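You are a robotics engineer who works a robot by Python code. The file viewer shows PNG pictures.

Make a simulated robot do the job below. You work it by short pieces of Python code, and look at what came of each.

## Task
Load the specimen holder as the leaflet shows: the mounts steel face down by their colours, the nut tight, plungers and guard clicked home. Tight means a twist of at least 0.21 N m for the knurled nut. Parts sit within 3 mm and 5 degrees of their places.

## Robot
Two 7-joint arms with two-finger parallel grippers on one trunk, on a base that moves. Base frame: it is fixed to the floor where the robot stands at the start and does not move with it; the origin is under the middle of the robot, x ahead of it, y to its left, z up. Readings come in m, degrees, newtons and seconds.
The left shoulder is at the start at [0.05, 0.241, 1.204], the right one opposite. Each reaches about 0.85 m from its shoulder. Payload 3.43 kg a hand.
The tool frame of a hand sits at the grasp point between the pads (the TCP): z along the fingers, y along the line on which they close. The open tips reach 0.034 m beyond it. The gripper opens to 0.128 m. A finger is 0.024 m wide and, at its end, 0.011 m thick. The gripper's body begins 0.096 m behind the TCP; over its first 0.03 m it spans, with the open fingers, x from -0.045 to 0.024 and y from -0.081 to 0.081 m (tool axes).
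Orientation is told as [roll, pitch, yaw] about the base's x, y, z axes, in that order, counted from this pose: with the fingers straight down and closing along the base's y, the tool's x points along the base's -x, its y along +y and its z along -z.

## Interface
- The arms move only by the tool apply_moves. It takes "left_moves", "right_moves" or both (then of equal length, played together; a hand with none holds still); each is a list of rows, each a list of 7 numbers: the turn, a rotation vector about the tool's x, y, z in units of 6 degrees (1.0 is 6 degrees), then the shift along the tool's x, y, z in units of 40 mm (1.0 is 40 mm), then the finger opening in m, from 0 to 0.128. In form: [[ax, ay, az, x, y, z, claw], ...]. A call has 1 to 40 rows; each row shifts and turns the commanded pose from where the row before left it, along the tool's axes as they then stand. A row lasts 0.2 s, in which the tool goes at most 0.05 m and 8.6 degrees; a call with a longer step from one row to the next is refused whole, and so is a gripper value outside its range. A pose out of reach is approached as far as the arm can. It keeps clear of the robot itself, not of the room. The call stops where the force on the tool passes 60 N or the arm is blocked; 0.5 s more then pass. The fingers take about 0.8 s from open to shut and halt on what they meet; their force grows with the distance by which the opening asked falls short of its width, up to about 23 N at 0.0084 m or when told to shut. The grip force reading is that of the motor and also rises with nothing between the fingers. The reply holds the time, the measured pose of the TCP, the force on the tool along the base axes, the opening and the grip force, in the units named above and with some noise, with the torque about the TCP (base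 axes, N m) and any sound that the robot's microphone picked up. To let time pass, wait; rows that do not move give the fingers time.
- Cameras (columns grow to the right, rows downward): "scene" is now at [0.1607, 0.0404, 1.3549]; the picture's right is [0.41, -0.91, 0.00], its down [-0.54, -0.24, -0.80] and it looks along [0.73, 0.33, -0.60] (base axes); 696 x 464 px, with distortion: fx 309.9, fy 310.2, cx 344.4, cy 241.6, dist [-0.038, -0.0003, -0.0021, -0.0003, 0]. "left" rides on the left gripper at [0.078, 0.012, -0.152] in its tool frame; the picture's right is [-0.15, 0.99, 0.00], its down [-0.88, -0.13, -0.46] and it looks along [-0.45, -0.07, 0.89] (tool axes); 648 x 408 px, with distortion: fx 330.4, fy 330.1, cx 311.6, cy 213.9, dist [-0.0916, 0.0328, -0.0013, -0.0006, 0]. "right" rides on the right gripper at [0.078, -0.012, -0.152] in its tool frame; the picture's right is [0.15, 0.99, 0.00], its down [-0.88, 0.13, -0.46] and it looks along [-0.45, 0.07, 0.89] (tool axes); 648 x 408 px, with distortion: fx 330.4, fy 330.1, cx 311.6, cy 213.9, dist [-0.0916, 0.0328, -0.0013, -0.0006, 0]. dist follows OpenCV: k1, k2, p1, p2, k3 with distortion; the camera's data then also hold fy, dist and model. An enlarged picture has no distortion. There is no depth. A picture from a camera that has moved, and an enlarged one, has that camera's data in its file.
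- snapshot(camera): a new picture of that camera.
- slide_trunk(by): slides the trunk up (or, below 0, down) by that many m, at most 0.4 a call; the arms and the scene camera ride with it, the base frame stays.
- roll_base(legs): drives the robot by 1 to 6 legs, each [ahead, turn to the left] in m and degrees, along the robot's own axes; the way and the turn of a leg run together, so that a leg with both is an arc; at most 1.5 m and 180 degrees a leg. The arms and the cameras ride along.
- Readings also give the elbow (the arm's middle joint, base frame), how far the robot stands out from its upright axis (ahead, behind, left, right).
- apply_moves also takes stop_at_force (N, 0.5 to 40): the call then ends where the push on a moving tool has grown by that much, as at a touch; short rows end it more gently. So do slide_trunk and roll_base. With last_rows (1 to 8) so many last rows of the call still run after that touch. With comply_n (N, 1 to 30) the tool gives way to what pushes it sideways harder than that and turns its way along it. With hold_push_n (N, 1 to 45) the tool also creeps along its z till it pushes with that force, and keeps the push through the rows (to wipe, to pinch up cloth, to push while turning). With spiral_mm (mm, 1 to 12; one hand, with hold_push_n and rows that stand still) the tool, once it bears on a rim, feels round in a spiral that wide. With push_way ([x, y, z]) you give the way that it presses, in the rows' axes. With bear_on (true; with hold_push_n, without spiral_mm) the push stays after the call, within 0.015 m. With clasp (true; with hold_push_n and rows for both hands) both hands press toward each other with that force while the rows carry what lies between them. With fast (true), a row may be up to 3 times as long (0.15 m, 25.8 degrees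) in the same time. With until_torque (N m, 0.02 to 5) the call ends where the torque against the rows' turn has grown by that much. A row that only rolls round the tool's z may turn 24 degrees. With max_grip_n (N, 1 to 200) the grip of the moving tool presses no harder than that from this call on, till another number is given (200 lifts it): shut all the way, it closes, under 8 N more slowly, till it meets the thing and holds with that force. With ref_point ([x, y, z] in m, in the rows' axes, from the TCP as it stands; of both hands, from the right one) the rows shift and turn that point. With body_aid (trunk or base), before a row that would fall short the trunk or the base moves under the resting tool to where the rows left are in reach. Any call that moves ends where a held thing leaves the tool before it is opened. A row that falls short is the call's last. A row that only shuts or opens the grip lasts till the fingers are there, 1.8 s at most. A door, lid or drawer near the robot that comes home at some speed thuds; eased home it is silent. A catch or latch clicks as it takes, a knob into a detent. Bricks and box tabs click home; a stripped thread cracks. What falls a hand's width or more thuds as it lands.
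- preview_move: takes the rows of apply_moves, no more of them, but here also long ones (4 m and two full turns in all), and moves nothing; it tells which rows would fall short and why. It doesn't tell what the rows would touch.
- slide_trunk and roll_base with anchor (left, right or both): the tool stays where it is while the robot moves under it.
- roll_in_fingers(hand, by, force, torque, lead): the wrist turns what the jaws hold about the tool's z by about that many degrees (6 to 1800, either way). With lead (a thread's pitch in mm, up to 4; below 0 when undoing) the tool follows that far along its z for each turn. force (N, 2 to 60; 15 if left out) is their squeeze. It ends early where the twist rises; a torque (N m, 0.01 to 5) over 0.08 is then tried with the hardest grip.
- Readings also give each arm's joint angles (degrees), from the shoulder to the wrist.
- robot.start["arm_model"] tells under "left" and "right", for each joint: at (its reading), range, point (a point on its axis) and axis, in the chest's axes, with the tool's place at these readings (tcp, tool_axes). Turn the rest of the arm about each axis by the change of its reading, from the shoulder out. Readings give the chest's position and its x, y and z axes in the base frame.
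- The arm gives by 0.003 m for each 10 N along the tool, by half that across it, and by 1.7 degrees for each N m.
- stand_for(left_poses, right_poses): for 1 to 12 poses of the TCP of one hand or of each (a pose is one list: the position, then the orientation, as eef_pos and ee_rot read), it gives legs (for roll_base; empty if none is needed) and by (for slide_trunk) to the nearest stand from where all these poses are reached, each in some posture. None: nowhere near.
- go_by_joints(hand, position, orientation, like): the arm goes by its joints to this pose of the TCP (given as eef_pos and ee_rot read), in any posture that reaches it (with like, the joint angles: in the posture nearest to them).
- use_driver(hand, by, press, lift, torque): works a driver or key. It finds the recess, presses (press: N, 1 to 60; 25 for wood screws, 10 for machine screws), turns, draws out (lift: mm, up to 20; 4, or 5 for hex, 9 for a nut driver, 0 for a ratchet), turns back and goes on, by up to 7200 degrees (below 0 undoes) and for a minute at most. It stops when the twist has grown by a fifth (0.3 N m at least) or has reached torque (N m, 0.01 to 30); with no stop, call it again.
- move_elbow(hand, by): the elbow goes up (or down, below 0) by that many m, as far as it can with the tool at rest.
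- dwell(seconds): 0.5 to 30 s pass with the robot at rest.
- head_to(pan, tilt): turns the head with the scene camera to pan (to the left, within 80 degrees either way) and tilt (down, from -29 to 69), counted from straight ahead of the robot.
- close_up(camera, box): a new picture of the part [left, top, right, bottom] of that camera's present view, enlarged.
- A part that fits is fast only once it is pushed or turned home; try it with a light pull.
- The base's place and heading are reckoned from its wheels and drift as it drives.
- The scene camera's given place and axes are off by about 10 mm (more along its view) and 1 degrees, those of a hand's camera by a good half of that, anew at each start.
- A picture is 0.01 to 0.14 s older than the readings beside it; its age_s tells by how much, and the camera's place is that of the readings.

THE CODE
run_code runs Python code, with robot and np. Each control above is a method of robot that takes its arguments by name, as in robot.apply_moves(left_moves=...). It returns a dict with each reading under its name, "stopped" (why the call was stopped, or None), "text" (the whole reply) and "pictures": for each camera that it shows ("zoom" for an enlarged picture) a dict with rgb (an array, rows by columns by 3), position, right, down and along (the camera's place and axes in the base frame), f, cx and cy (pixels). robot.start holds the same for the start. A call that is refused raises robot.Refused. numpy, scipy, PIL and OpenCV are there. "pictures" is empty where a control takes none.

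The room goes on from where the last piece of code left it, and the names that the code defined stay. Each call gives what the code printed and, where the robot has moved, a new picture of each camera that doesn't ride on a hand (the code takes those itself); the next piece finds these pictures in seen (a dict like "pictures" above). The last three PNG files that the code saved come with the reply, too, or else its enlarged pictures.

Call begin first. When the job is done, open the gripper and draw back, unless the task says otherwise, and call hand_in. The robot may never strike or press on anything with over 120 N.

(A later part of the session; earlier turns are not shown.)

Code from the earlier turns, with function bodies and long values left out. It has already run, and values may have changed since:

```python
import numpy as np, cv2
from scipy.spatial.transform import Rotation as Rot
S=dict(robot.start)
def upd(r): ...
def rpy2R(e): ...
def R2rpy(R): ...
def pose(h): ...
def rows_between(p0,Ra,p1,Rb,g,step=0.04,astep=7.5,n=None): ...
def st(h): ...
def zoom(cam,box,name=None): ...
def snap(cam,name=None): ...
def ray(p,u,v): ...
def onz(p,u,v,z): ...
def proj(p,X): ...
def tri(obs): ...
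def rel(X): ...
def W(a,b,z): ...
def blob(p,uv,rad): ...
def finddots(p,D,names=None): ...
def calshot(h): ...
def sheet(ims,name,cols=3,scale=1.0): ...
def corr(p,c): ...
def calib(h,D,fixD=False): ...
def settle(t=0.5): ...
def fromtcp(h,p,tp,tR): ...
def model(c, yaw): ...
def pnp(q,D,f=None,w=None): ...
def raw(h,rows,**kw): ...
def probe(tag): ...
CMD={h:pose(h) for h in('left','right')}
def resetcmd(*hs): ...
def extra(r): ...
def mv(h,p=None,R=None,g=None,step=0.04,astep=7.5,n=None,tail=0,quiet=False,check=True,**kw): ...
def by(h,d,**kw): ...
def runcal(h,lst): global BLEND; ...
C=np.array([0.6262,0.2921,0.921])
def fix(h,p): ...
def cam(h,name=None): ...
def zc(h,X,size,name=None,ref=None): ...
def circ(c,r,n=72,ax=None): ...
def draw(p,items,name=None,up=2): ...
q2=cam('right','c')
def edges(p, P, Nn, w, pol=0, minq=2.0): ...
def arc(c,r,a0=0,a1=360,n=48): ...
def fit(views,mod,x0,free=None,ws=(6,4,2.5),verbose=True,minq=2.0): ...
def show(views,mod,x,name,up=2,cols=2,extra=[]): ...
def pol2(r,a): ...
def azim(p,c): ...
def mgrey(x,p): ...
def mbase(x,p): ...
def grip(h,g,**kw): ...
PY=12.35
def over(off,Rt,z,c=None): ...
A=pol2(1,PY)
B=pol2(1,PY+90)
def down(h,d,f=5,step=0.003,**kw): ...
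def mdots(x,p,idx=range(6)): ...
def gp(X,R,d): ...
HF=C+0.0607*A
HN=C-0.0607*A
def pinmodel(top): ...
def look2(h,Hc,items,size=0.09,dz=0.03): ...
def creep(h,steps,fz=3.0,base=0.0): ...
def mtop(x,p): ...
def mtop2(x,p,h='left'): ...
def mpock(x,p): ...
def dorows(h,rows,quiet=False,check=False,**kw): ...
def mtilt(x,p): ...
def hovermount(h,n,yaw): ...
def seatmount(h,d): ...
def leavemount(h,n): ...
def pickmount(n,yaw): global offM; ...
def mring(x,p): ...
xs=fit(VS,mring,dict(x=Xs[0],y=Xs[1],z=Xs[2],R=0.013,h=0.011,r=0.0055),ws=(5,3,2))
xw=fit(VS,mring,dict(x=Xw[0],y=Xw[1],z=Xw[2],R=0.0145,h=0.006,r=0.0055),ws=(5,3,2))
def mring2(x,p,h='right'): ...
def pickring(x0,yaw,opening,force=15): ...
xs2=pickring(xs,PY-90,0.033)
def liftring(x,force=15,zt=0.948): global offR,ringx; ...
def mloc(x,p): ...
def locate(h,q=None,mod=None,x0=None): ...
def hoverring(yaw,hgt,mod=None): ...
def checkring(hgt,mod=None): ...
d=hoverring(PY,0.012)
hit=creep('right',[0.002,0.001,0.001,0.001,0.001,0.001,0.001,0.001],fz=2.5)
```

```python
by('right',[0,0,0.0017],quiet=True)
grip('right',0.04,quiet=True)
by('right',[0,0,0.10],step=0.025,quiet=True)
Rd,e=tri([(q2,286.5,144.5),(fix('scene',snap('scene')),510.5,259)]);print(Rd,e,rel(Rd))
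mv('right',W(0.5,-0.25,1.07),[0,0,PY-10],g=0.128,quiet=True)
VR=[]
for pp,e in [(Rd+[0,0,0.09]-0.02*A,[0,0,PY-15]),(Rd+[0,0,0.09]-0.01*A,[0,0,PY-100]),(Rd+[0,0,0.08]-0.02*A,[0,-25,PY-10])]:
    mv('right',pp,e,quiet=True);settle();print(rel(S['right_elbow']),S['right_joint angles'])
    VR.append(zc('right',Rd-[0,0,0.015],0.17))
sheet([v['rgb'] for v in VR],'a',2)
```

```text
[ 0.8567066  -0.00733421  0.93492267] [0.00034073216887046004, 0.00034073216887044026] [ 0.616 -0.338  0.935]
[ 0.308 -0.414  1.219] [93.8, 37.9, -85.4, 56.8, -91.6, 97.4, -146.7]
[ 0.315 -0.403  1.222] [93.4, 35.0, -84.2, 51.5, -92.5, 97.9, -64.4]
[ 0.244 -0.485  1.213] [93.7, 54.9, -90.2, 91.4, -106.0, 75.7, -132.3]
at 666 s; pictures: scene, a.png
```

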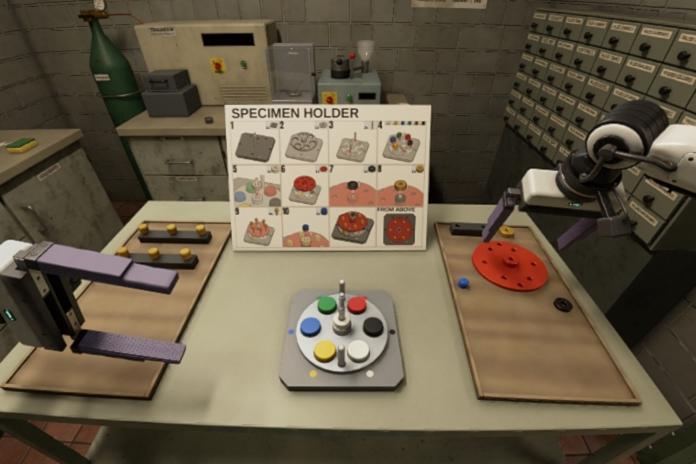

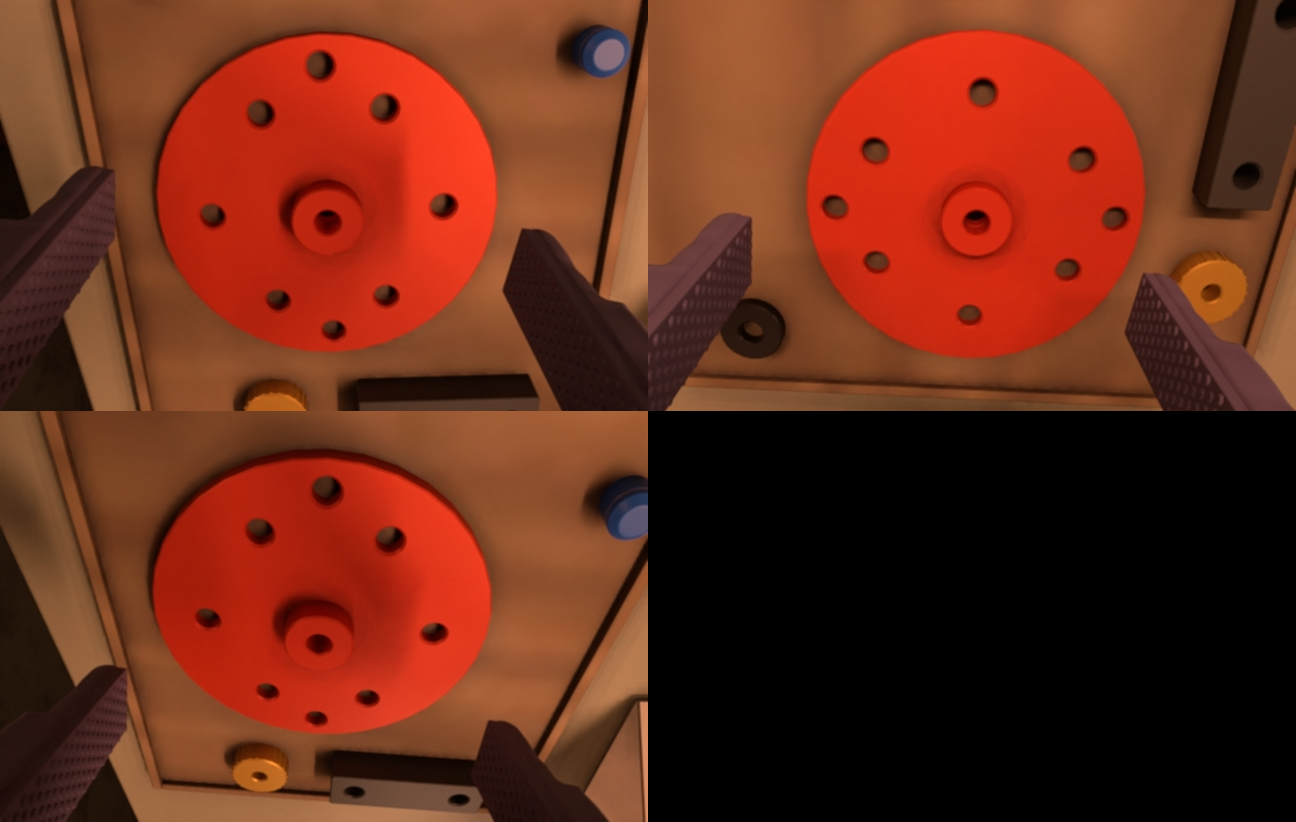

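```python
def mred(x,p):
    c=np.array([x['x'],x['y'],x['z']]);az=azim(p,c);o=[(*arc(c,x['R'],n=90),0)]
    for i in range(6):o.append((*arc(c+pol2(x['rp'],x['yaw']+30+60*i),x['r'],n=18),1))
    for i in range(2):o.append((*arc(c+pol2(x['rh'],x['yaw']+180*i),x['r2'],n=18),1))
    o.append((*arc(c+[0,0,x['h']],x['rhub'],az-80,az+80,n=24),-1))
    o.append((*arc(c+[0,0,x['h']],x['r3'],n=18),1))
    return o
hub,e=tri([(VR[0],327,222),(VR[1],976-648,222),(VR[2],319,644-411)]);print(hub,e)
ha,e=tri([(VR[0],320,66),(VR[1],834-648,207),(VR[2],327,490-411)]);print(ha,e)
hb,e=tri([(VR[0],333,330),(VR[1],1114-648,218),(VR[2],316,719-411)]);print(hb,e)
c=(ha+hb)/2
xr=dict(x=c[0],y=c[1],z=c[2],yaw=np.degrees(np.arctan2(*(hb-ha)[[1,0]])),R=0.0725,rp=0.0497,r=0.0055,rh=0.0606,r2=0.0055,h=hub[2]-c[2],rhub=0.0145,r3=0.0057)
xr=fit(VR,mred,xr,ws=(4,2.5,2))
show(VR[::2],mred,xr,'a',cols=1)
```

```text
[ 0.85824919 -0.00736785  0.93292424] [0.0014452294685265558, 0.0008786041101293603, 0.000767003736904826]
[ 0.7983731  -0.01676702  0.92035673] [0.0015515642508798712, 0.0008928354164747352, 0.0008678446745515855]
[0.9176309  0.002174   0.92189803] [0.0014893538414181365, 0.0008041685021565501, 0.0008486457269975872]
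{'x': 0.8589, 'y': -0.0084, 'z': 0.9197, 'yaw': 8.829, 'R': 0.0726, 'rp': 0.0498, 'r': 0.0054, 'rh': 0.0609, 'r2': 0.0054, 'h': 0.0117, 'rhub': 0.0147, 'r3': 0.0054} med 0.46 n 610
at 666 s; pictures: a.png
```

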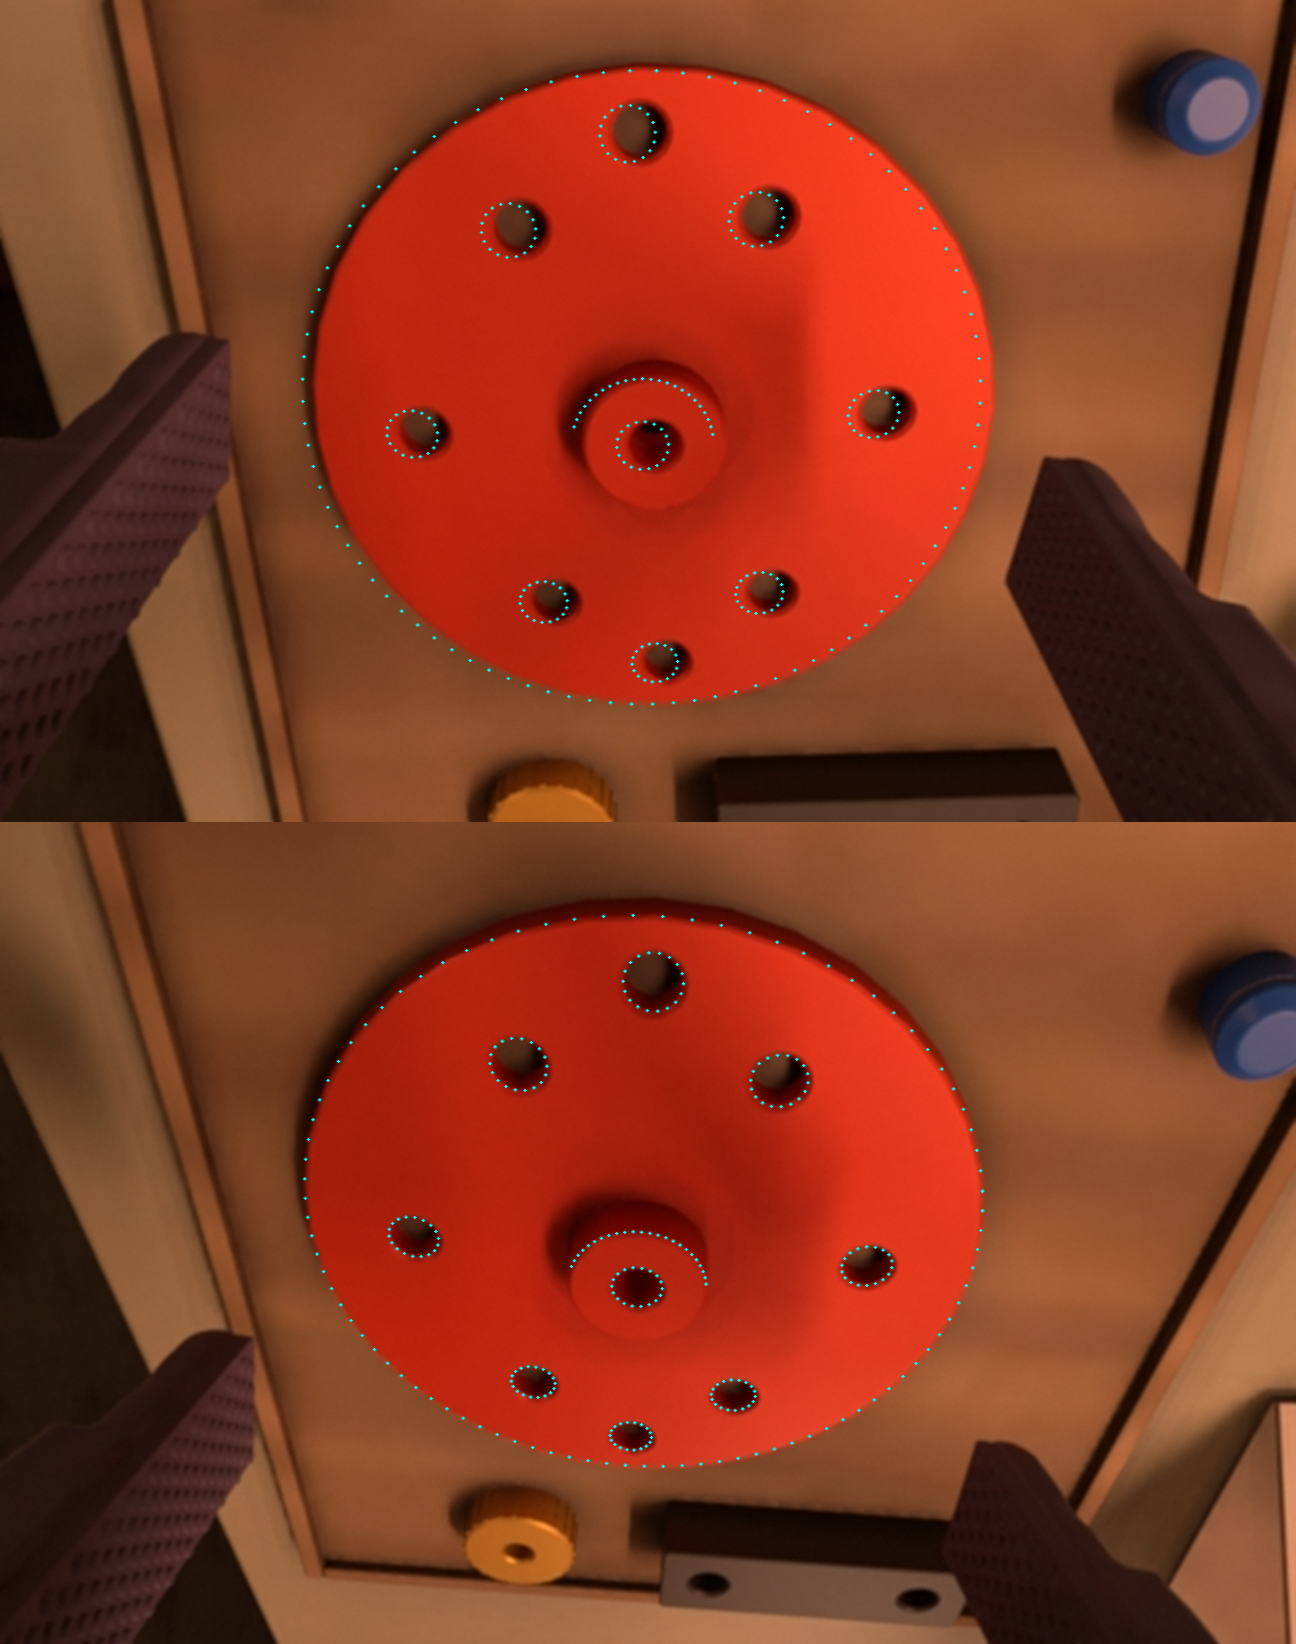

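```python
X=np.array([xr['x'],xr['y'],xr['z']]);R=rpy2R([0,0,0])
mv('right',[X[0],X[1],1.01],R,g=0.046,quiet=True,tail=2)
mv('right',[X[0],X[1],X[2]+0.034+0.016],R,step=0.015,quiet=True);settle(1.0);print(S['right_joint angles'])
z=zc('right',X,0.16);x=fit([z],mred,xr,free=['x','y','z','yaw'],ws=(8,4,2))
draw(z,[m[0] for m in mred(x,z)],'a',up=1)
mv('right',[x['x'],x['y'],X[2]+0.034+0.016],R,quiet=True)
mv('right',[x['x'],x['y'],X[2]+0.034+0.004],R,step=0.003,quiet=True,stop_at_force=3);assert not S['stopped']
creep('right',[0.001]*7,fz=1.8)
```

```text
[90.4, 33.3, -89.7, 47.7, -90.0, 90.3, -153.9]
{'x': 0.8585, 'y': -0.0089, 'z': 0.9183, 'yaw': 9.1591, 'R': 0.0726, 'rp': 0.0498, 'r': 0.0054, 'rh': 0.0609, 'r2': 0.0054, 'h': 0.0117, 'rhub': 0.0147, 'r3': 0.0054} med 0.43 n 235
[ 0.8584 -0.0089  0.9569] 0.9577 F(A,B,z) [-0.  -1.4 -0.2] [-0.01, 0.0, -0.03] 0.0454
[ 0.8584 -0.0089  0.9559] 0.9567 F(A,B,z) [-0.5  0.2 -0.3] [0.01, -0.01, 0.01] 0.0454
[ 0.8583 -0.009   0.9549] 0.9547 F(A,B,z) [ 0.6 -0.   0.3] [-0.02, 0.06, -0.01] 0.0454
[ 0.8582 -0.009   0.9539] 0.9543 F(A,B,z) [-0.1 -0.5  1.6] [-0.05, -0.03, 0.02] 0.0454
[ 0.8582 -0.009   0.9529] 0.9543 F(A,B,z) [ 0.6 -0.7  4.8] [-0.11, 0.0, 0.03] 0.0458
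at 677 s; pictures: scene, a.png
```

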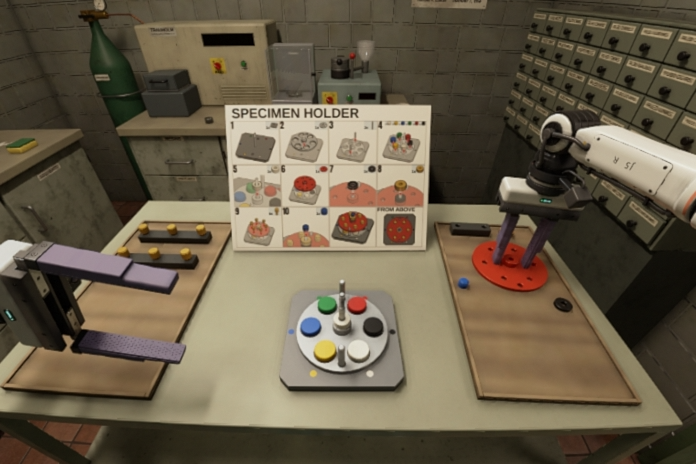

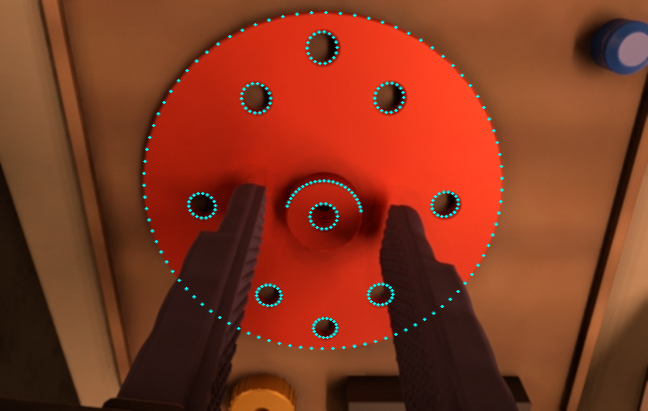

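```python
mv('right',CMD['right'][0]*[1,1,0]+[0,0,0.955],quiet=True)
grip('right',0.0,max_grip_n=200,quiet=True);settle();st('right')
by('right',[0,0,0.015],step=0.004,tail=3)
def mred6(x,p):
    c=np.array([x['x'],x['y'],x['z']]);Rr=Rot.from_euler('xy',[x['yawx'],x['yawy']],degrees=True).as_matrix()
    return [((P-c)@Rr.T+c,N,pl) for P,N,pl in mred(x,p)]
X=CMD['right'][0]-[0,0,0.0355]
z=zc('right',X,0.16);xr2=fit([z],mred6,dict(x,x=X[0],y=X[1],z=X[2],yawx=0,yawy=0),free=['x','y','z','yaw','yawx','yawy'],ws=(6,3,2))
xr2=fit([z],mred,dict(x,x=X[0],y=X[1],z=X[2]),free=['x','y','z','yaw'],ws=(6,3,2))
draw(z,[m[0] for m in mred(xr2,z)],'a',up=2)
offG=CMD['right'][1].T@(np.array([xr2[k] for k in 'xyz'])-CMD['right'][0]);print(offG)
yawG=R2rpy(CMD['right'][1])[2]-xr2['yaw']
```

```text
right pos [0.8571, -0.0093, 0.9544] rot [0.0, -0.2, -0.1] F [-0.2, 0.9, -0.3] M [-0.02, -0.01, 0.0] w 0.0289 gf 23.3 stop None t 679.1
right pos [0.8589, -0.0093, 0.9696] rot [-0.1, -0.1, -0.1] F [-0.2, 0.1, -3.3] M [0.0, 0.02, 0.01] w 0.0289 gf 23.0 stop None t 680.6
{'x': 0.8585, 'y': -0.0091, 'z': 0.934, 'yaw': 8.9112, 'R': 0.0726, 'rp': 0.0498, 'r': 0.0054, 'rh': 0.0609, 'r2': 0.0054, 'h': 0.0117, 'rhub': 0.0147, 'r3': 0.0054, 'yawx': 0.1548, 'yawy': -0.1463} med 0.41 n 173
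{'x': 0.8585, 'y': -0.0091, 'z': 0.934, 'yaw': 8.9115, 'R': 0.0726, 'rp': 0.0498, 'r': 0.0054, 'rh': 0.0609, 'r2': 0.0054, 'h': 0.0117, 'rhub': 0.0147, 'r3': 0.0054} med 0.38 n 172
[-0.0001864   0.00000149  0.03586929]
at 681 s; pictures: scene, a.png
```

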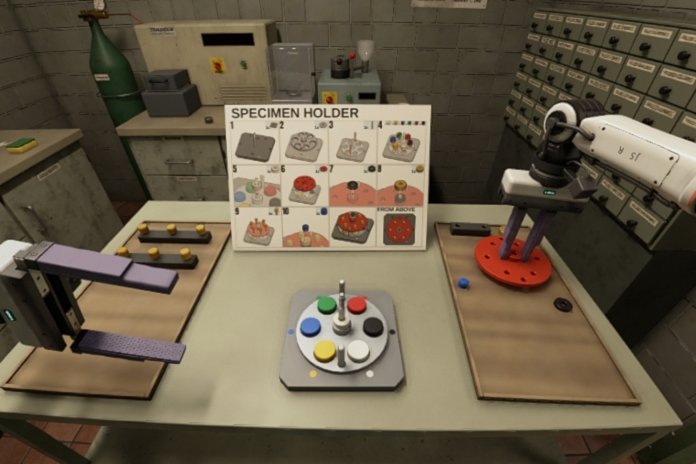

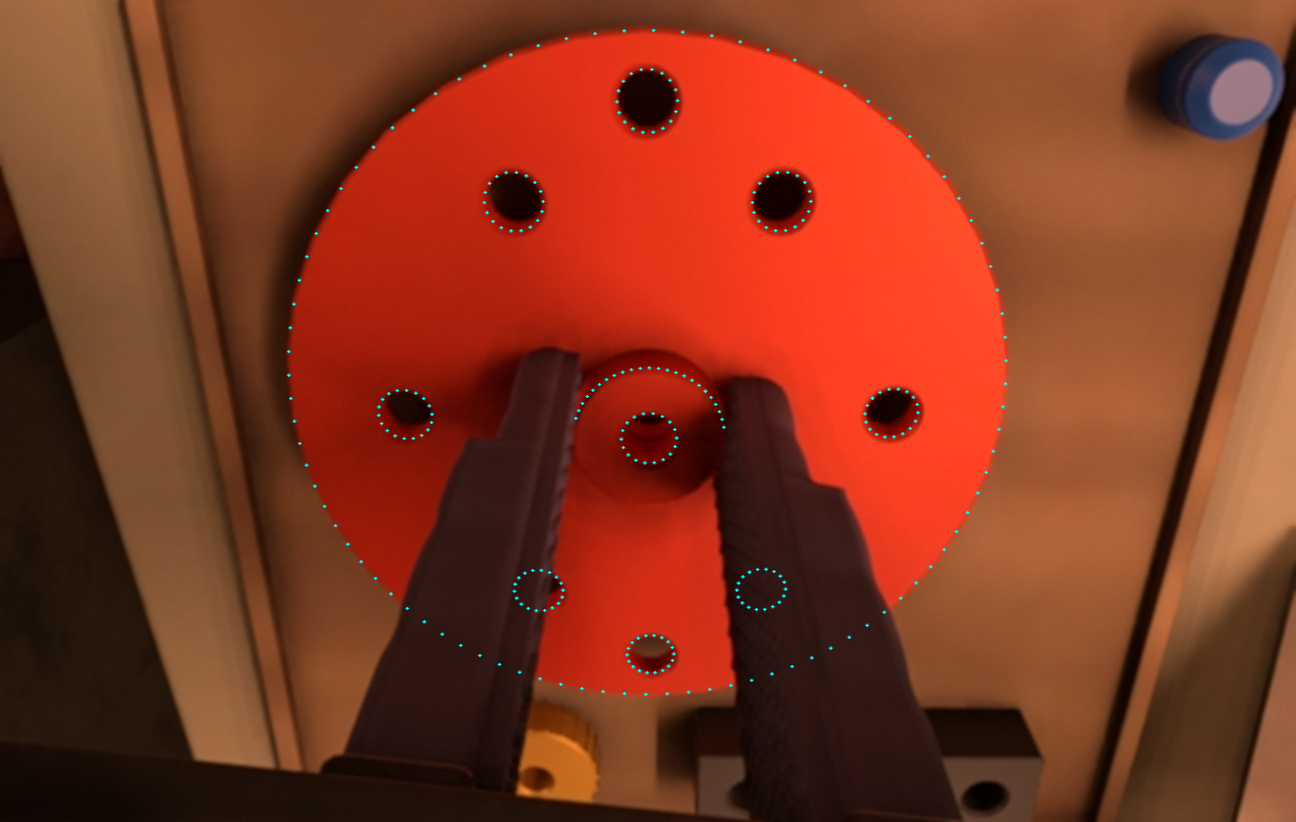

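```python
Rt=rpy2R([0,0,PY+yawG])
by('right',[0,0,0.025],step=0.01,quiet=True)
mv('right',over(offG,Rt,0.99,C-0.22*B),Rt,step=0.018,quiet=True)
mv('right',over(offG,Rt,1.035,C-0.18*B),Rt,step=0.015,quiet=True)
mv('right',over(offG,Rt,1.035),Rt,step=0.018,quiet=True)
mv('right',over(offG,Rt,1.024),Rt,step=0.005);settle()
def checkred():
    q=cam('right');z=zc('right',C+[0,0,0.04],0.24,ref=q)
    X=CMD['right'][0]+CMD['right'][1]@offG
    x1=fit([z],mred,dict(xr2,x=X[0],y=X[1],z=X[2],yaw=R2rpy(CMD['right'][1])[2]-yawG),free=['x','y','z','yaw'],ws=(5,3,2))
    x2=fit([z],lambda x,p:mdots(x,p,[0,1,2,5]),dict(x=C[0],y=C[1],z=C[2],yaw=PY,rd=0.005),free=['x','y','yaw'],ws=(4,2.5,2))
    zs=zc('left',C+[0,0,0.06],0.17)
    ax=[C+[0,0,k] for k in np.arange(0.04,0.115,0.005)]
    sheet([draw(z,[m[0] for m in mred(x1,z)+mdots(x2,z)]),draw(zs,[ax,circ(np.r_[C[:2],X[2]],0.073,90),circ(np.r_[HF[:2],0.9745],0.003,12),circ(np.r_[HN[:2],0.9745],0.003,12)])],'a',1)
    return x1,x2
x1,x2=checkred()
```

```text
right pos [0.6278, 0.2928, 1.0595] rot [0.1, 0.3, 3.4] F [-0.6, -0.4, -3.4] M [0.01, 0.04, 0.0] w 0.0289 gf 23.1 stop None t 689.5
{'x': 0.6264, 'y': 0.2923, 'z': 1.0241, 'yaw': 13.5723, 'R': 0.0726, 'rp': 0.0498, 'r': 0.0054, 'rh': 0.0609, 'r2': 0.0054, 'h': 0.0117, 'rhub': 0.0147, 'r3': 0.0054} med 0.51 n 191
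{'x': 0.627, 'y': 0.2919, 'z': 0.921, 'yaw': 12.4444, 'rd': 0.005} med 0.12 n 48
at 690 s; pictures: scene, a.png
```

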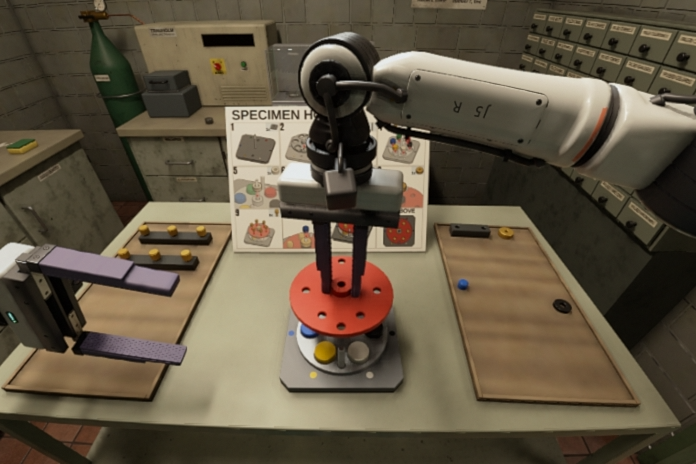

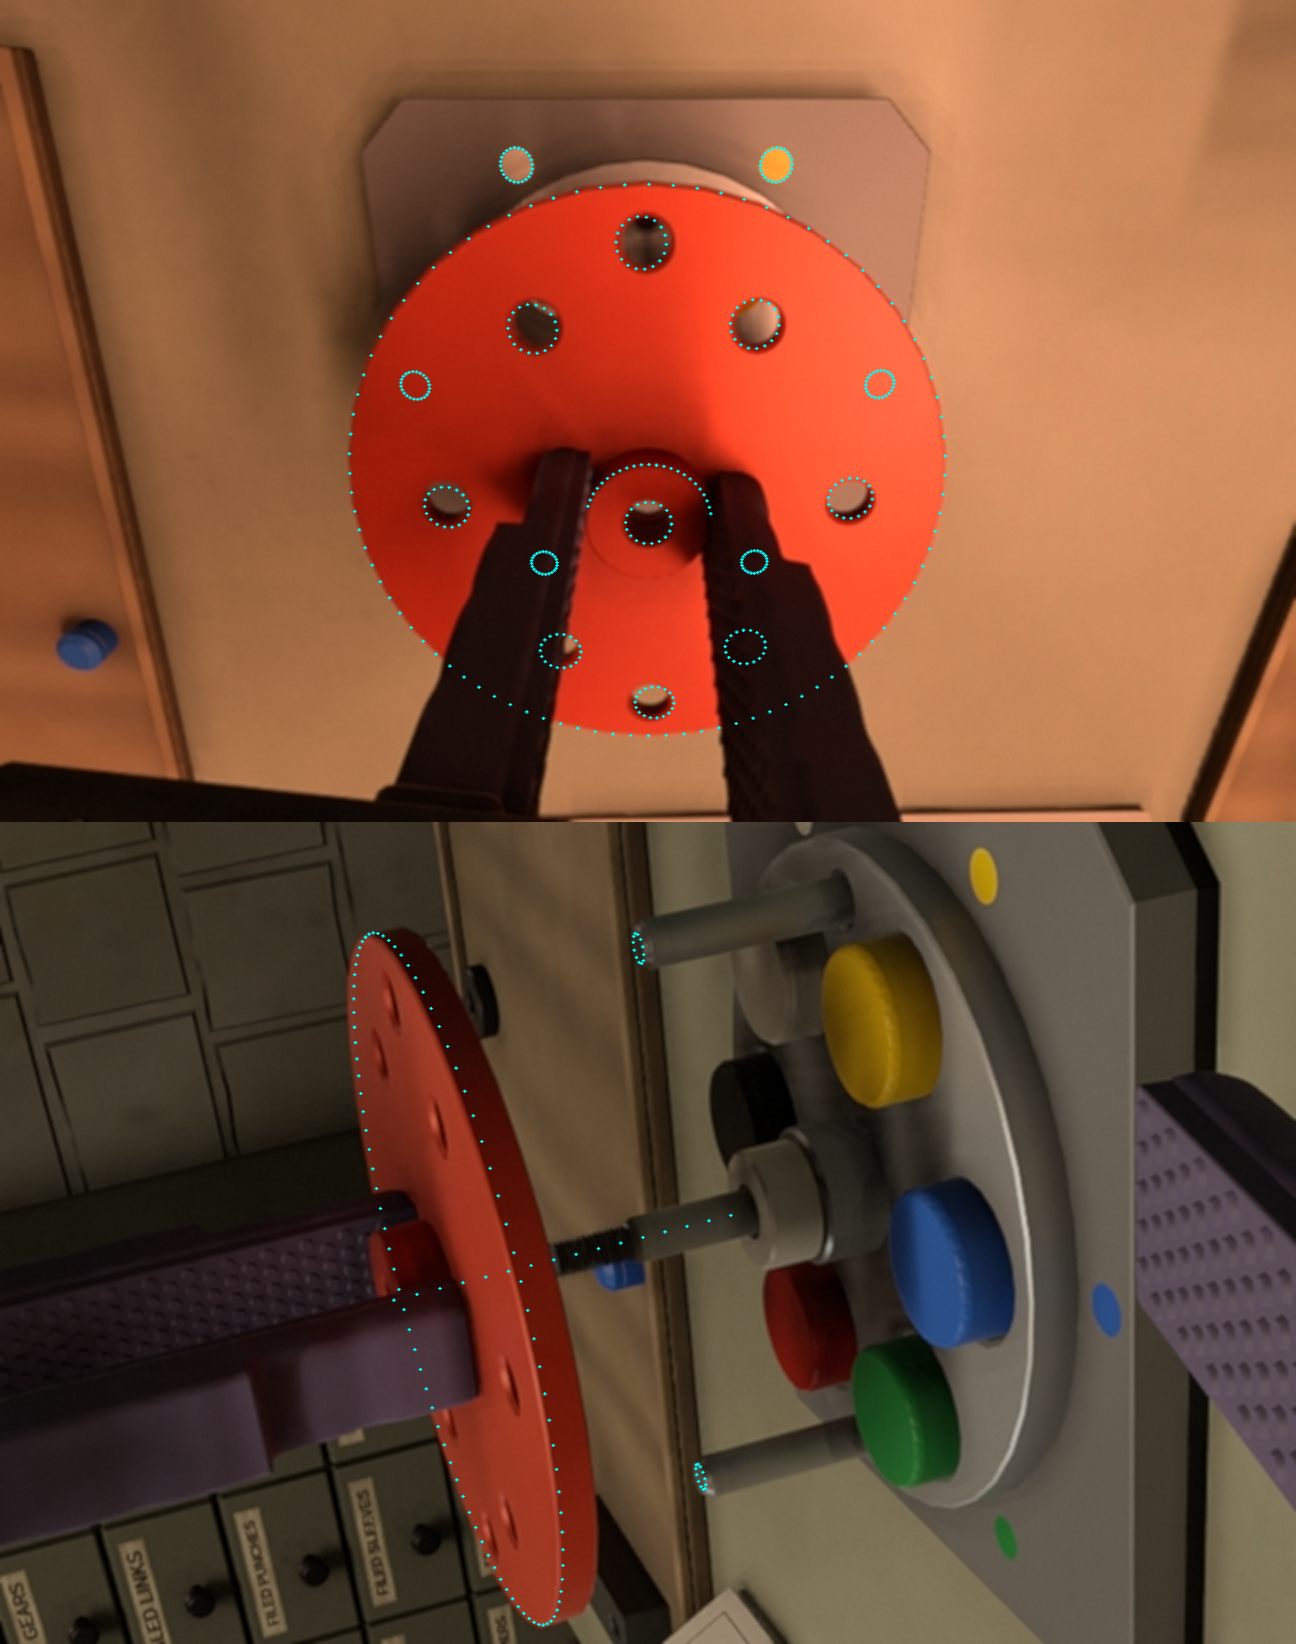

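```python
by('right',[0.0004,-0.0002,0],quiet=True)
hit=creep('right',[0.004,0.003,0.003],fz=2.5,base=-3.3);assert not hit
down('right',0.017,f=3,step=0.003,quiet=True);assert not S['stopped']
hit=creep('right',[0.003,0.003,0.003,0.003],fz=2.5,base=-3.3);assert not hit
q=cam('right');X=CMD['right'][0]+CMD['right'][1]@offG;print(X)
z=zc('right',C+[0,0,0.04],0.21,ref=q)
x1=fit([z],lambda x,p:mred(x,p)[:9],dict(xr2,x=X[0],y=X[1],z=X[2],yaw=PY+0.3,r=0.0062,r2=0.0063),free=['x','y','z','yaw'],ws=(1.5,1.25,1.25))
zz=zc('right',HN+[0,0,0.06],0.035,ref=q);zf=zc('right',HF+[0,0,0.06],0.035,ref=q)
c1=np.array([x1[k] for k in 'xyz'])
it=[circ(c1+pol2(0.0609,x1['yaw']+180),0.0063,30),circ(c1+pol2(0.0609,x1['yaw'])*[1,1,0],0.0063,30),circ(np.r_[(c1+pol2(0.0609,x1['yaw']+180))[:2],0.9745],0.003,16),circ(np.r_[(c1+pol2(0.0609,x1['yaw']))[:2],0.9745],0.003,16)]
sheet([draw(z,[m[0] for m in mred(x1,z)],up=1),draw(zz,it,up=1),draw(zf,it,up=1)],'a',2)
```

```text
[0.6266 0.2921 1.0558] 1.0559 F(A,B,z) [ 0.3  0.  -2.8] [-0.03, 0.0, -0.03] 0.0289
[0.6266 0.2922 1.0529] 1.0531 F(A,B,z) [-0.1 -0.7 -3.2] [-0.01, 0.03, -0.02] 0.0289
[0.6266 0.2921 1.0498] 1.0493 F(A,B,z) [ 0.4 -0.8 -3.6] [-0.06, 0.01, 0.01] 0.0289
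[0.6264 0.2922 1.0299] 1.0301 F(A,B,z) [-0.5 -0.6 -3.8] [0.03, 0.01, -0.01] 0.0289
[0.6265 0.2923 1.0269] 1.0269 F(A,B,z) [ 0.3 -1.  -3.1] [0.0, 0.0, 0.0] 0.0289
[0.6264 0.2923 1.0239] 1.0236 F(A,B,z) [ 0.4 -0.5 -3.7] [-0.04, -0.04, -0.02] 0.0289
[0.6265 0.2924 1.0209] 1.0211 F(A,B,z) [ 0.2 -0.  -3.9] [-0.01, 0.04, -0.03] 0.0289
[0.62653158 0.29240431 0.98501335]
{'x': 0.6266, 'y': 0.2925, 'z': 0.9852, 'yaw': 12.6017, 'R': 0.0726, 'rp': 0.0498, 'r': 0.0062, 'rh': 0.0609, 'r2': 0.0063, 'h': 0.0117, 'rhub': 0.0147, 'r3': 0.0054} med 0.29 n 147
at 700 s; pictures: scene, a.png
```

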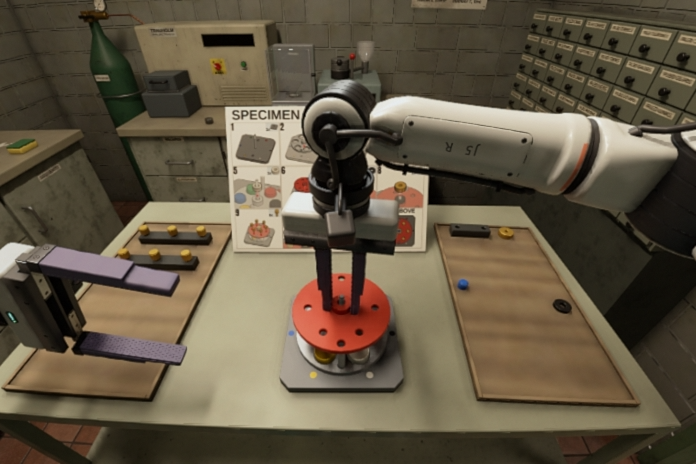

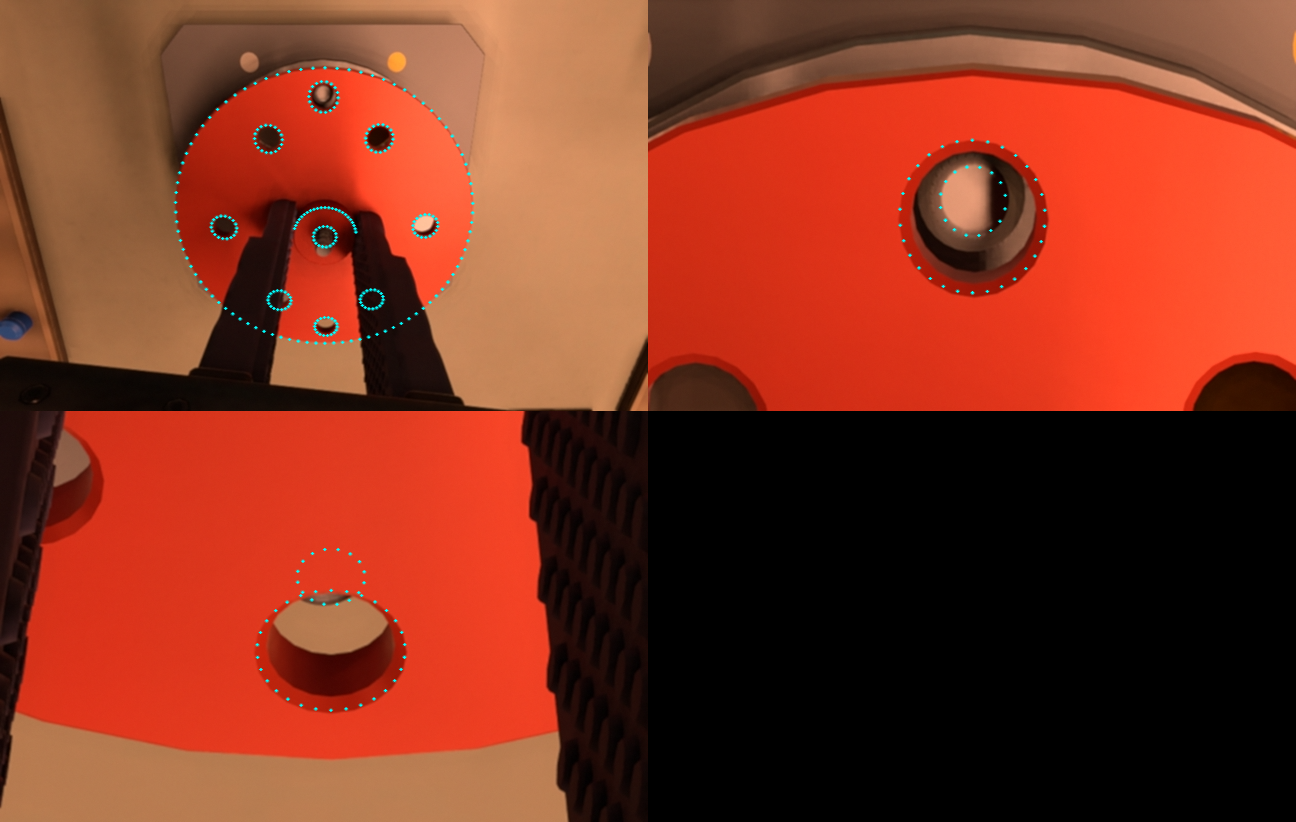

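```python
hit=creep('right',[0.003,0.002,0.002,0.003,0.003,0.003,0.003,0.001,0.001,0.001,0.001,0.001,0.001,0.001],fz=5,base=-3.3)
X=CMD['right'][0]+CMD['right'][1]@offG;print(X,hit)
zs=zc('left',C+[0,0,0.04],0.17,'a')
```

```text
[0.6266 0.2924 1.0179] 1.0175 F(A,B,z) [ 0.2  0.3 -3. ] [0.0, 0.03, 0.0] 0.0289
[0.6266 0.2925 1.0158] 1.0157 F(A,B,z) [ 0.6  0.2 -3.6] [-0.01, 0.01, 0.0] 0.0289
[0.6266 0.2925 1.0139] 1.0141 F(A,B,z) [ 0.2  0.5 -3.5] [-0.02, 0.0, 0.0] 0.0289
[0.6267 0.2925 1.0108] 1.0097 F(A,B,z) [-0.6  0.5 -3.3] [0.0, 0.03, 0.02] 0.0289
[0.6267 0.2925 1.0078] 1.0083 F(A,B,z) [ 0.3 -0.3 -4. ] [0.03, -0.03, -0.02] 0.0289
[0.6266 0.2925 1.0047] 1.0046 F(A,B,z) [-0.2 -0.6 -1.6] [-0.04, 0.02, 0.03] 0.0289
[0.6266 0.2925 1.0016] 1.0 F(A,B,z) [ 0.5  0.2 -3.7] [-0.01, 0.02, 0.02] 0.0289
[0.6266 0.2926 1.0005] 0.9998 F(A,B,z) [ 0.2  0.7 -3.7] [-0.04, 0.01, -0.01] 0.0289
[0.6266 0.2926 0.9996] 1.0 F(A,B,z) [ 1.  -0.  -2.9] [-0.04, -0.03, 0.0] 0.0289
[0.6266 0.2926 0.9985] 0.9982 F(A,B,z) [-0.4 -0.2 -3.3] [-0.02, -0.06, -0.01] 0.0289
[0.6265 0.2926 0.9976] 0.9982 F(A,B,z) [-0.  -1.  -1.1] [-0.03, -0.02, 0.0] 0.0289
[0.6265 0.2926 0.9967] 0.9981 F(A,B,z) [ 0.1 -0.5  2. ] [-0.04, -0.04, -0.03] 0.0289
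[0.62652739 0.29263705 0.96085441] True
at 712 s; pictures: scene, a.png
```

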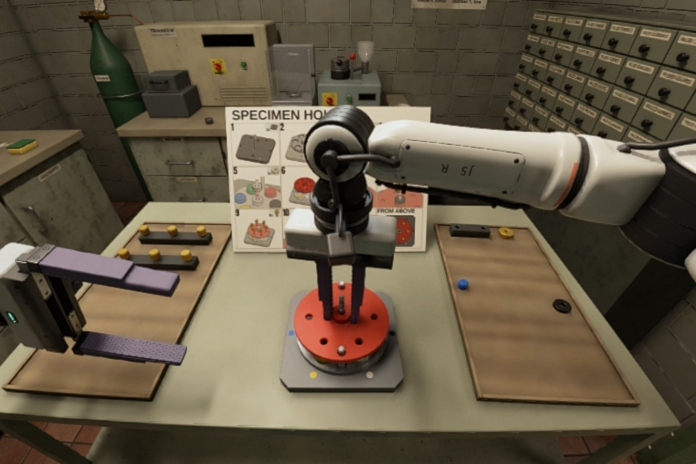

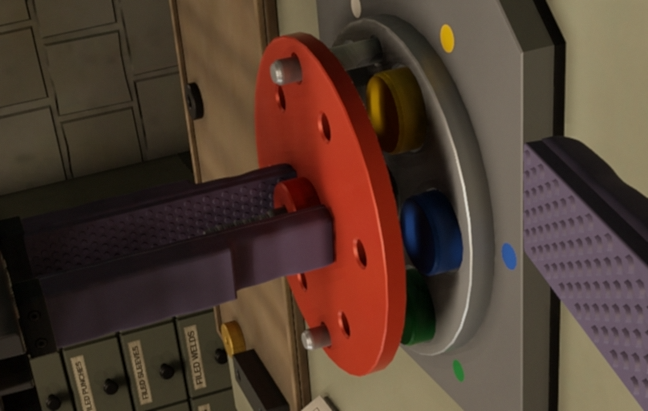

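```python
by('right',[0,0,0.0012],quiet=True)
grip('right',0.045,quiet=True)
by('right',[0,0,0.08],step=0.02,quiet=True)
mv('right',W(0.5,-0.3,1.07),[0,0,PY-60],quiet=True)
xw2=pickring(xw,PY-90,0.040)
```

```text
{'x': 0.766, 'y': -0.0851, 'z': 0.9207, 'R': 0.0147, 'h': 0.0068, 'r': 0.0058} med 0.75 n 58
[ 0.7659 -0.0852  0.9513] 0.9528 F(A,B,z) [ 0.3 -0.8  0.2] [-0.02, 0.02, 0.03] 0.0402
[ 0.7658 -0.0852  0.9503] 0.9506 F(A,B,z) [0.4 0.6 0.6] [0.04, 0.01, 0.0] 0.0402
[ 0.7658 -0.0851  0.9493] 0.9488 F(A,B,z) [ 0.9 -0.6 -0.2] [0.04, 0.01, -0.02] 0.0402
[ 0.7659 -0.0851  0.9483] 0.949 F(A,B,z) [ 0.2 -0.7  0.3] [-0.01, -0.04, -0.02] 0.0402
[ 0.7658 -0.0851  0.9474] 0.9482 F(A,B,z) [ 0.5 -0.2 -0.6] [-0.03, 0.02, -0.01] 0.0402
[ 0.7658 -0.0851  0.9464] 0.9465 F(A,B,z) [-0.5 -0.3  0.8] [-0.02, 0.01, 0.0] 0.0402
[ 0.7658 -0.085   0.9455] 0.9465 F(A,B,z) [ 0.4 -0.6  2.7] [-0.06, 0.1, 0.01] 0.0402
at 728 s; pictures: scene, p.png
```

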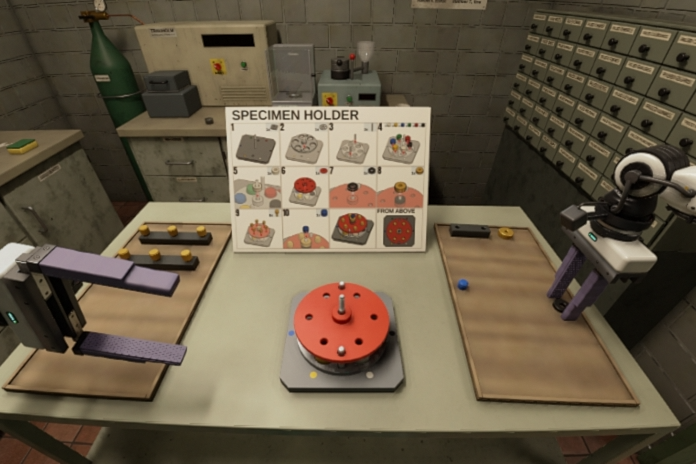

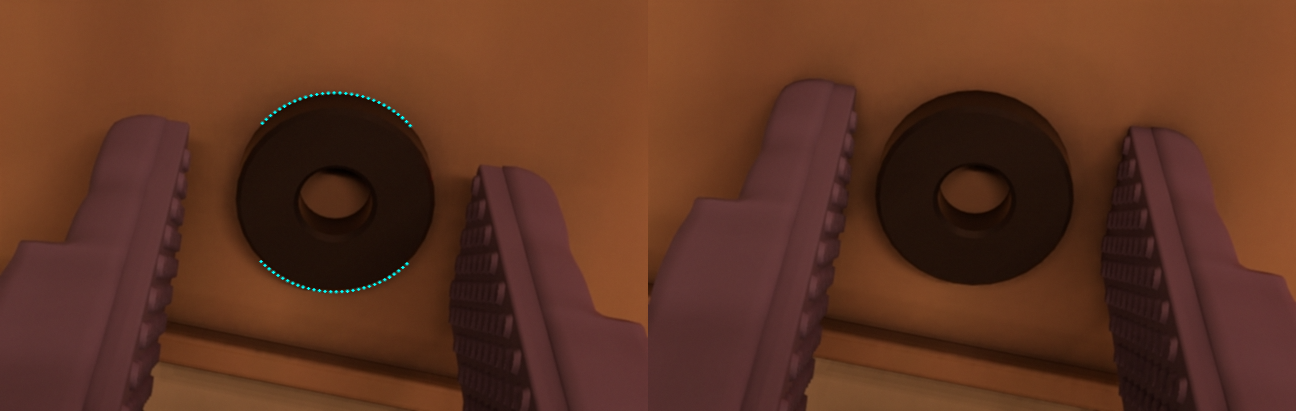

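```python
def mlocR(x,p):
    c=np.array([x['x'],x['y'],x['z']]);t=c+[0,0,0.0425]
    o=[(*arc(t,0.0726,n=90),0)]+[(*arc(t+pol2(0.0498,x['yaw']+30+60*i),0.0062,n=18),1) for i in PLFREE]
    return o+mdots(dict(x,rd=0.005),p,[0,1])
PLFREE=list(range(6))
liftring(xw2,force=12,zt=0.9468)
d=hoverring(PY,0.008,mlocR)
```

```text
right pos [0.7666, -0.0852, 0.962] rot [0.0, -0.2, -77.6] F [-0.2, -0.1, 0.3] M [-0.02, -0.02, 0.01] w 0.0289 gf 11.3 stop None t 731.3
{'x': 0.7659, 'y': -0.0856, 'z': 0.9357, 'R': 0.0147, 'h': 0.0068, 'r': 0.0058} med 0.26 n 51
off mm [-0.54 -0.09 26.05]
right pos [0.6254, 0.2924, 1.0474] rot [0.1, 0.0, 12.1] F [0.6, -1.1, -0.4] M [0.0, 0.01, 0.01] w 0.0289 gf 10.6 stop None t 739.8
{'x': 0.6267, 'y': 0.2925, 'z': 0.921, 'yaw': 12.6152} med 0.37 n 186
{'x': 0.6261, 'y': 0.2921, 'z': 1.0229, 'R': 0.0147, 'h': 0.0068, 'r': 0.0058} med 0.62 n 60
corr mm A,B 0.63 0.2
at 740 s; pictures: scene, p.png, a.png
```

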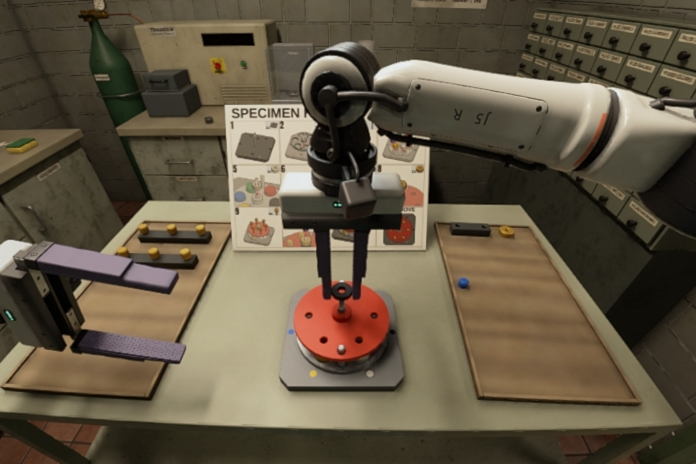

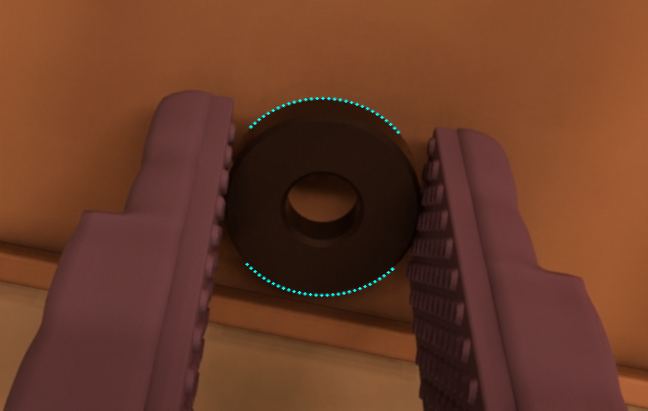

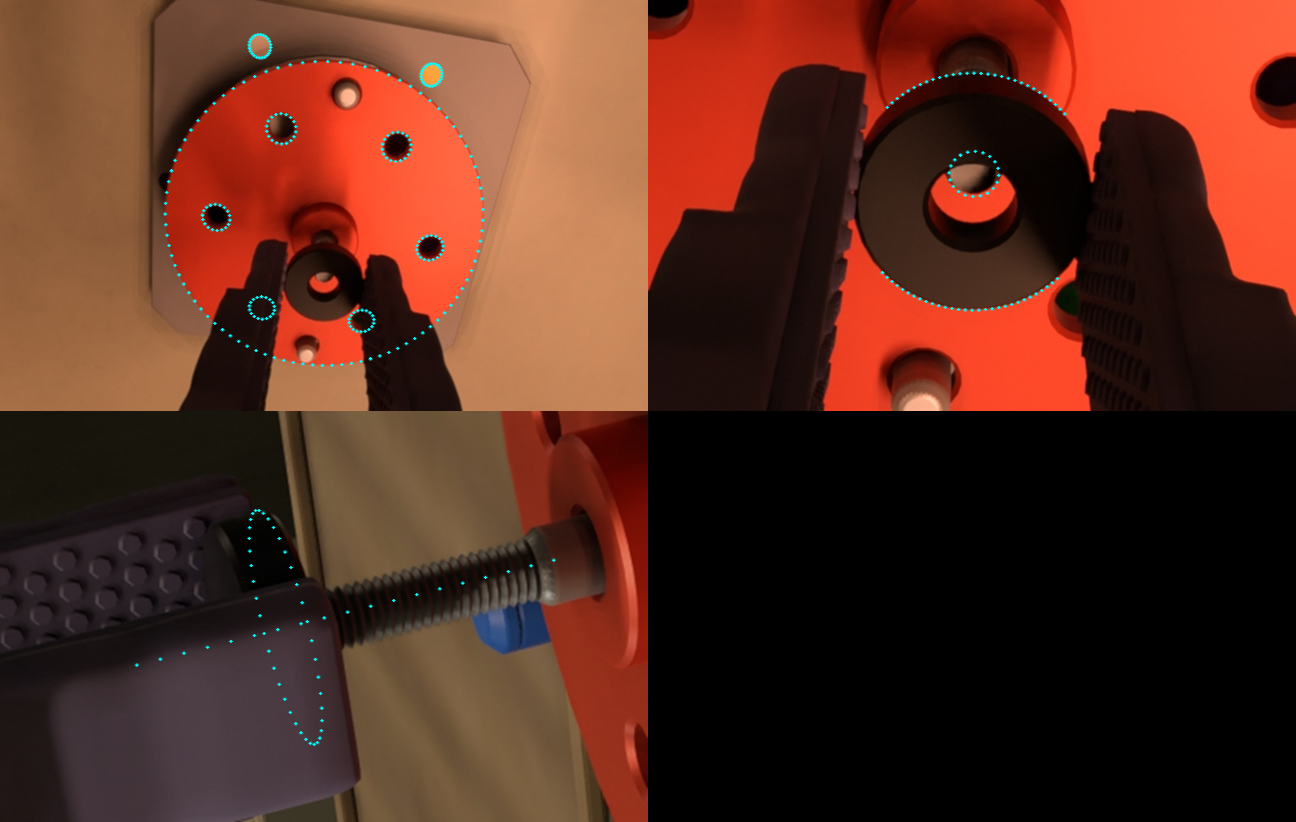

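```python
by('right',d*0.7,quiet=True)
hit=creep('right',[0.003,0.003,0.003],fz=2.5);assert not hit
down('right',0.018,f=3,step=0.003,quiet=True);assert not S['stopped']
hit=creep('right',[0.002,0.002,0.002,0.002,0.002,0.001,0.001,0.001,0.001,0.001,0.001],fz=2.5)
print('ring top',(CMD['right'][0]+CMD['right'][1]@offR).round(4))
zs=zc('left',C+[0,0,0.06],0.06,'a')
```

```text
[0.626  0.2924 1.0458] 1.0465 F(A,B,z) [ 0.4  0.5 -1.1] [-0.02, 0.02, 0.03] 0.0289
[0.6259 0.2924 1.0428] 1.0424 F(A,B,z) [0.3 0.8 0.3] [-0.01, 0.02, 0.01] 0.0289
[0.626  0.2924 1.0398] 1.0401 F(A,B,z) [-1.2 -0.2 -0.2] [0.0, 0.0, -0.04] 0.0289
[0.626  0.2924 1.0199] 1.0199 F(A,B,z) [-0.4  1.4 -0.7] [-0.01, -0.02, -0.02] 0.0289
[0.6261 0.2923 1.0178] 1.0169 F(A,B,z) [0.7 0.1 0.7] [-0.02, 0.02, 0.0] 0.0289
[0.6261 0.2923 1.0157] 1.0154 F(A,B,z) [ 0.  -1.3  0.1] [0.01, 0.01, 0.0] 0.0289
[0.626  0.2923 1.0137] 1.0134 F(A,B,z) [ 0.2  0.1 -0.4] [0.01, -0.01, -0.01] 0.0289
[0.6261 0.2924 1.0117] 1.0119 F(A,B,z) [-0.2  0.2  0.6] [0.03, 0.02, 0.01] 0.0289
[0.626  0.2925 1.0107] 1.0108 F(A,B,z) [ 1.  -0.5  1.7] [0.0, 0.0, 0.0] 0.0289
[0.626  0.2926 1.0098] 1.0108 F(A,B,z) [ 0.2 -0.2  2.8] [-0.03, -0.03, 0.0] 0.0289
ring top [0.6265 0.2926 0.9838]
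at 752 s; pictures: scene, a.png
```

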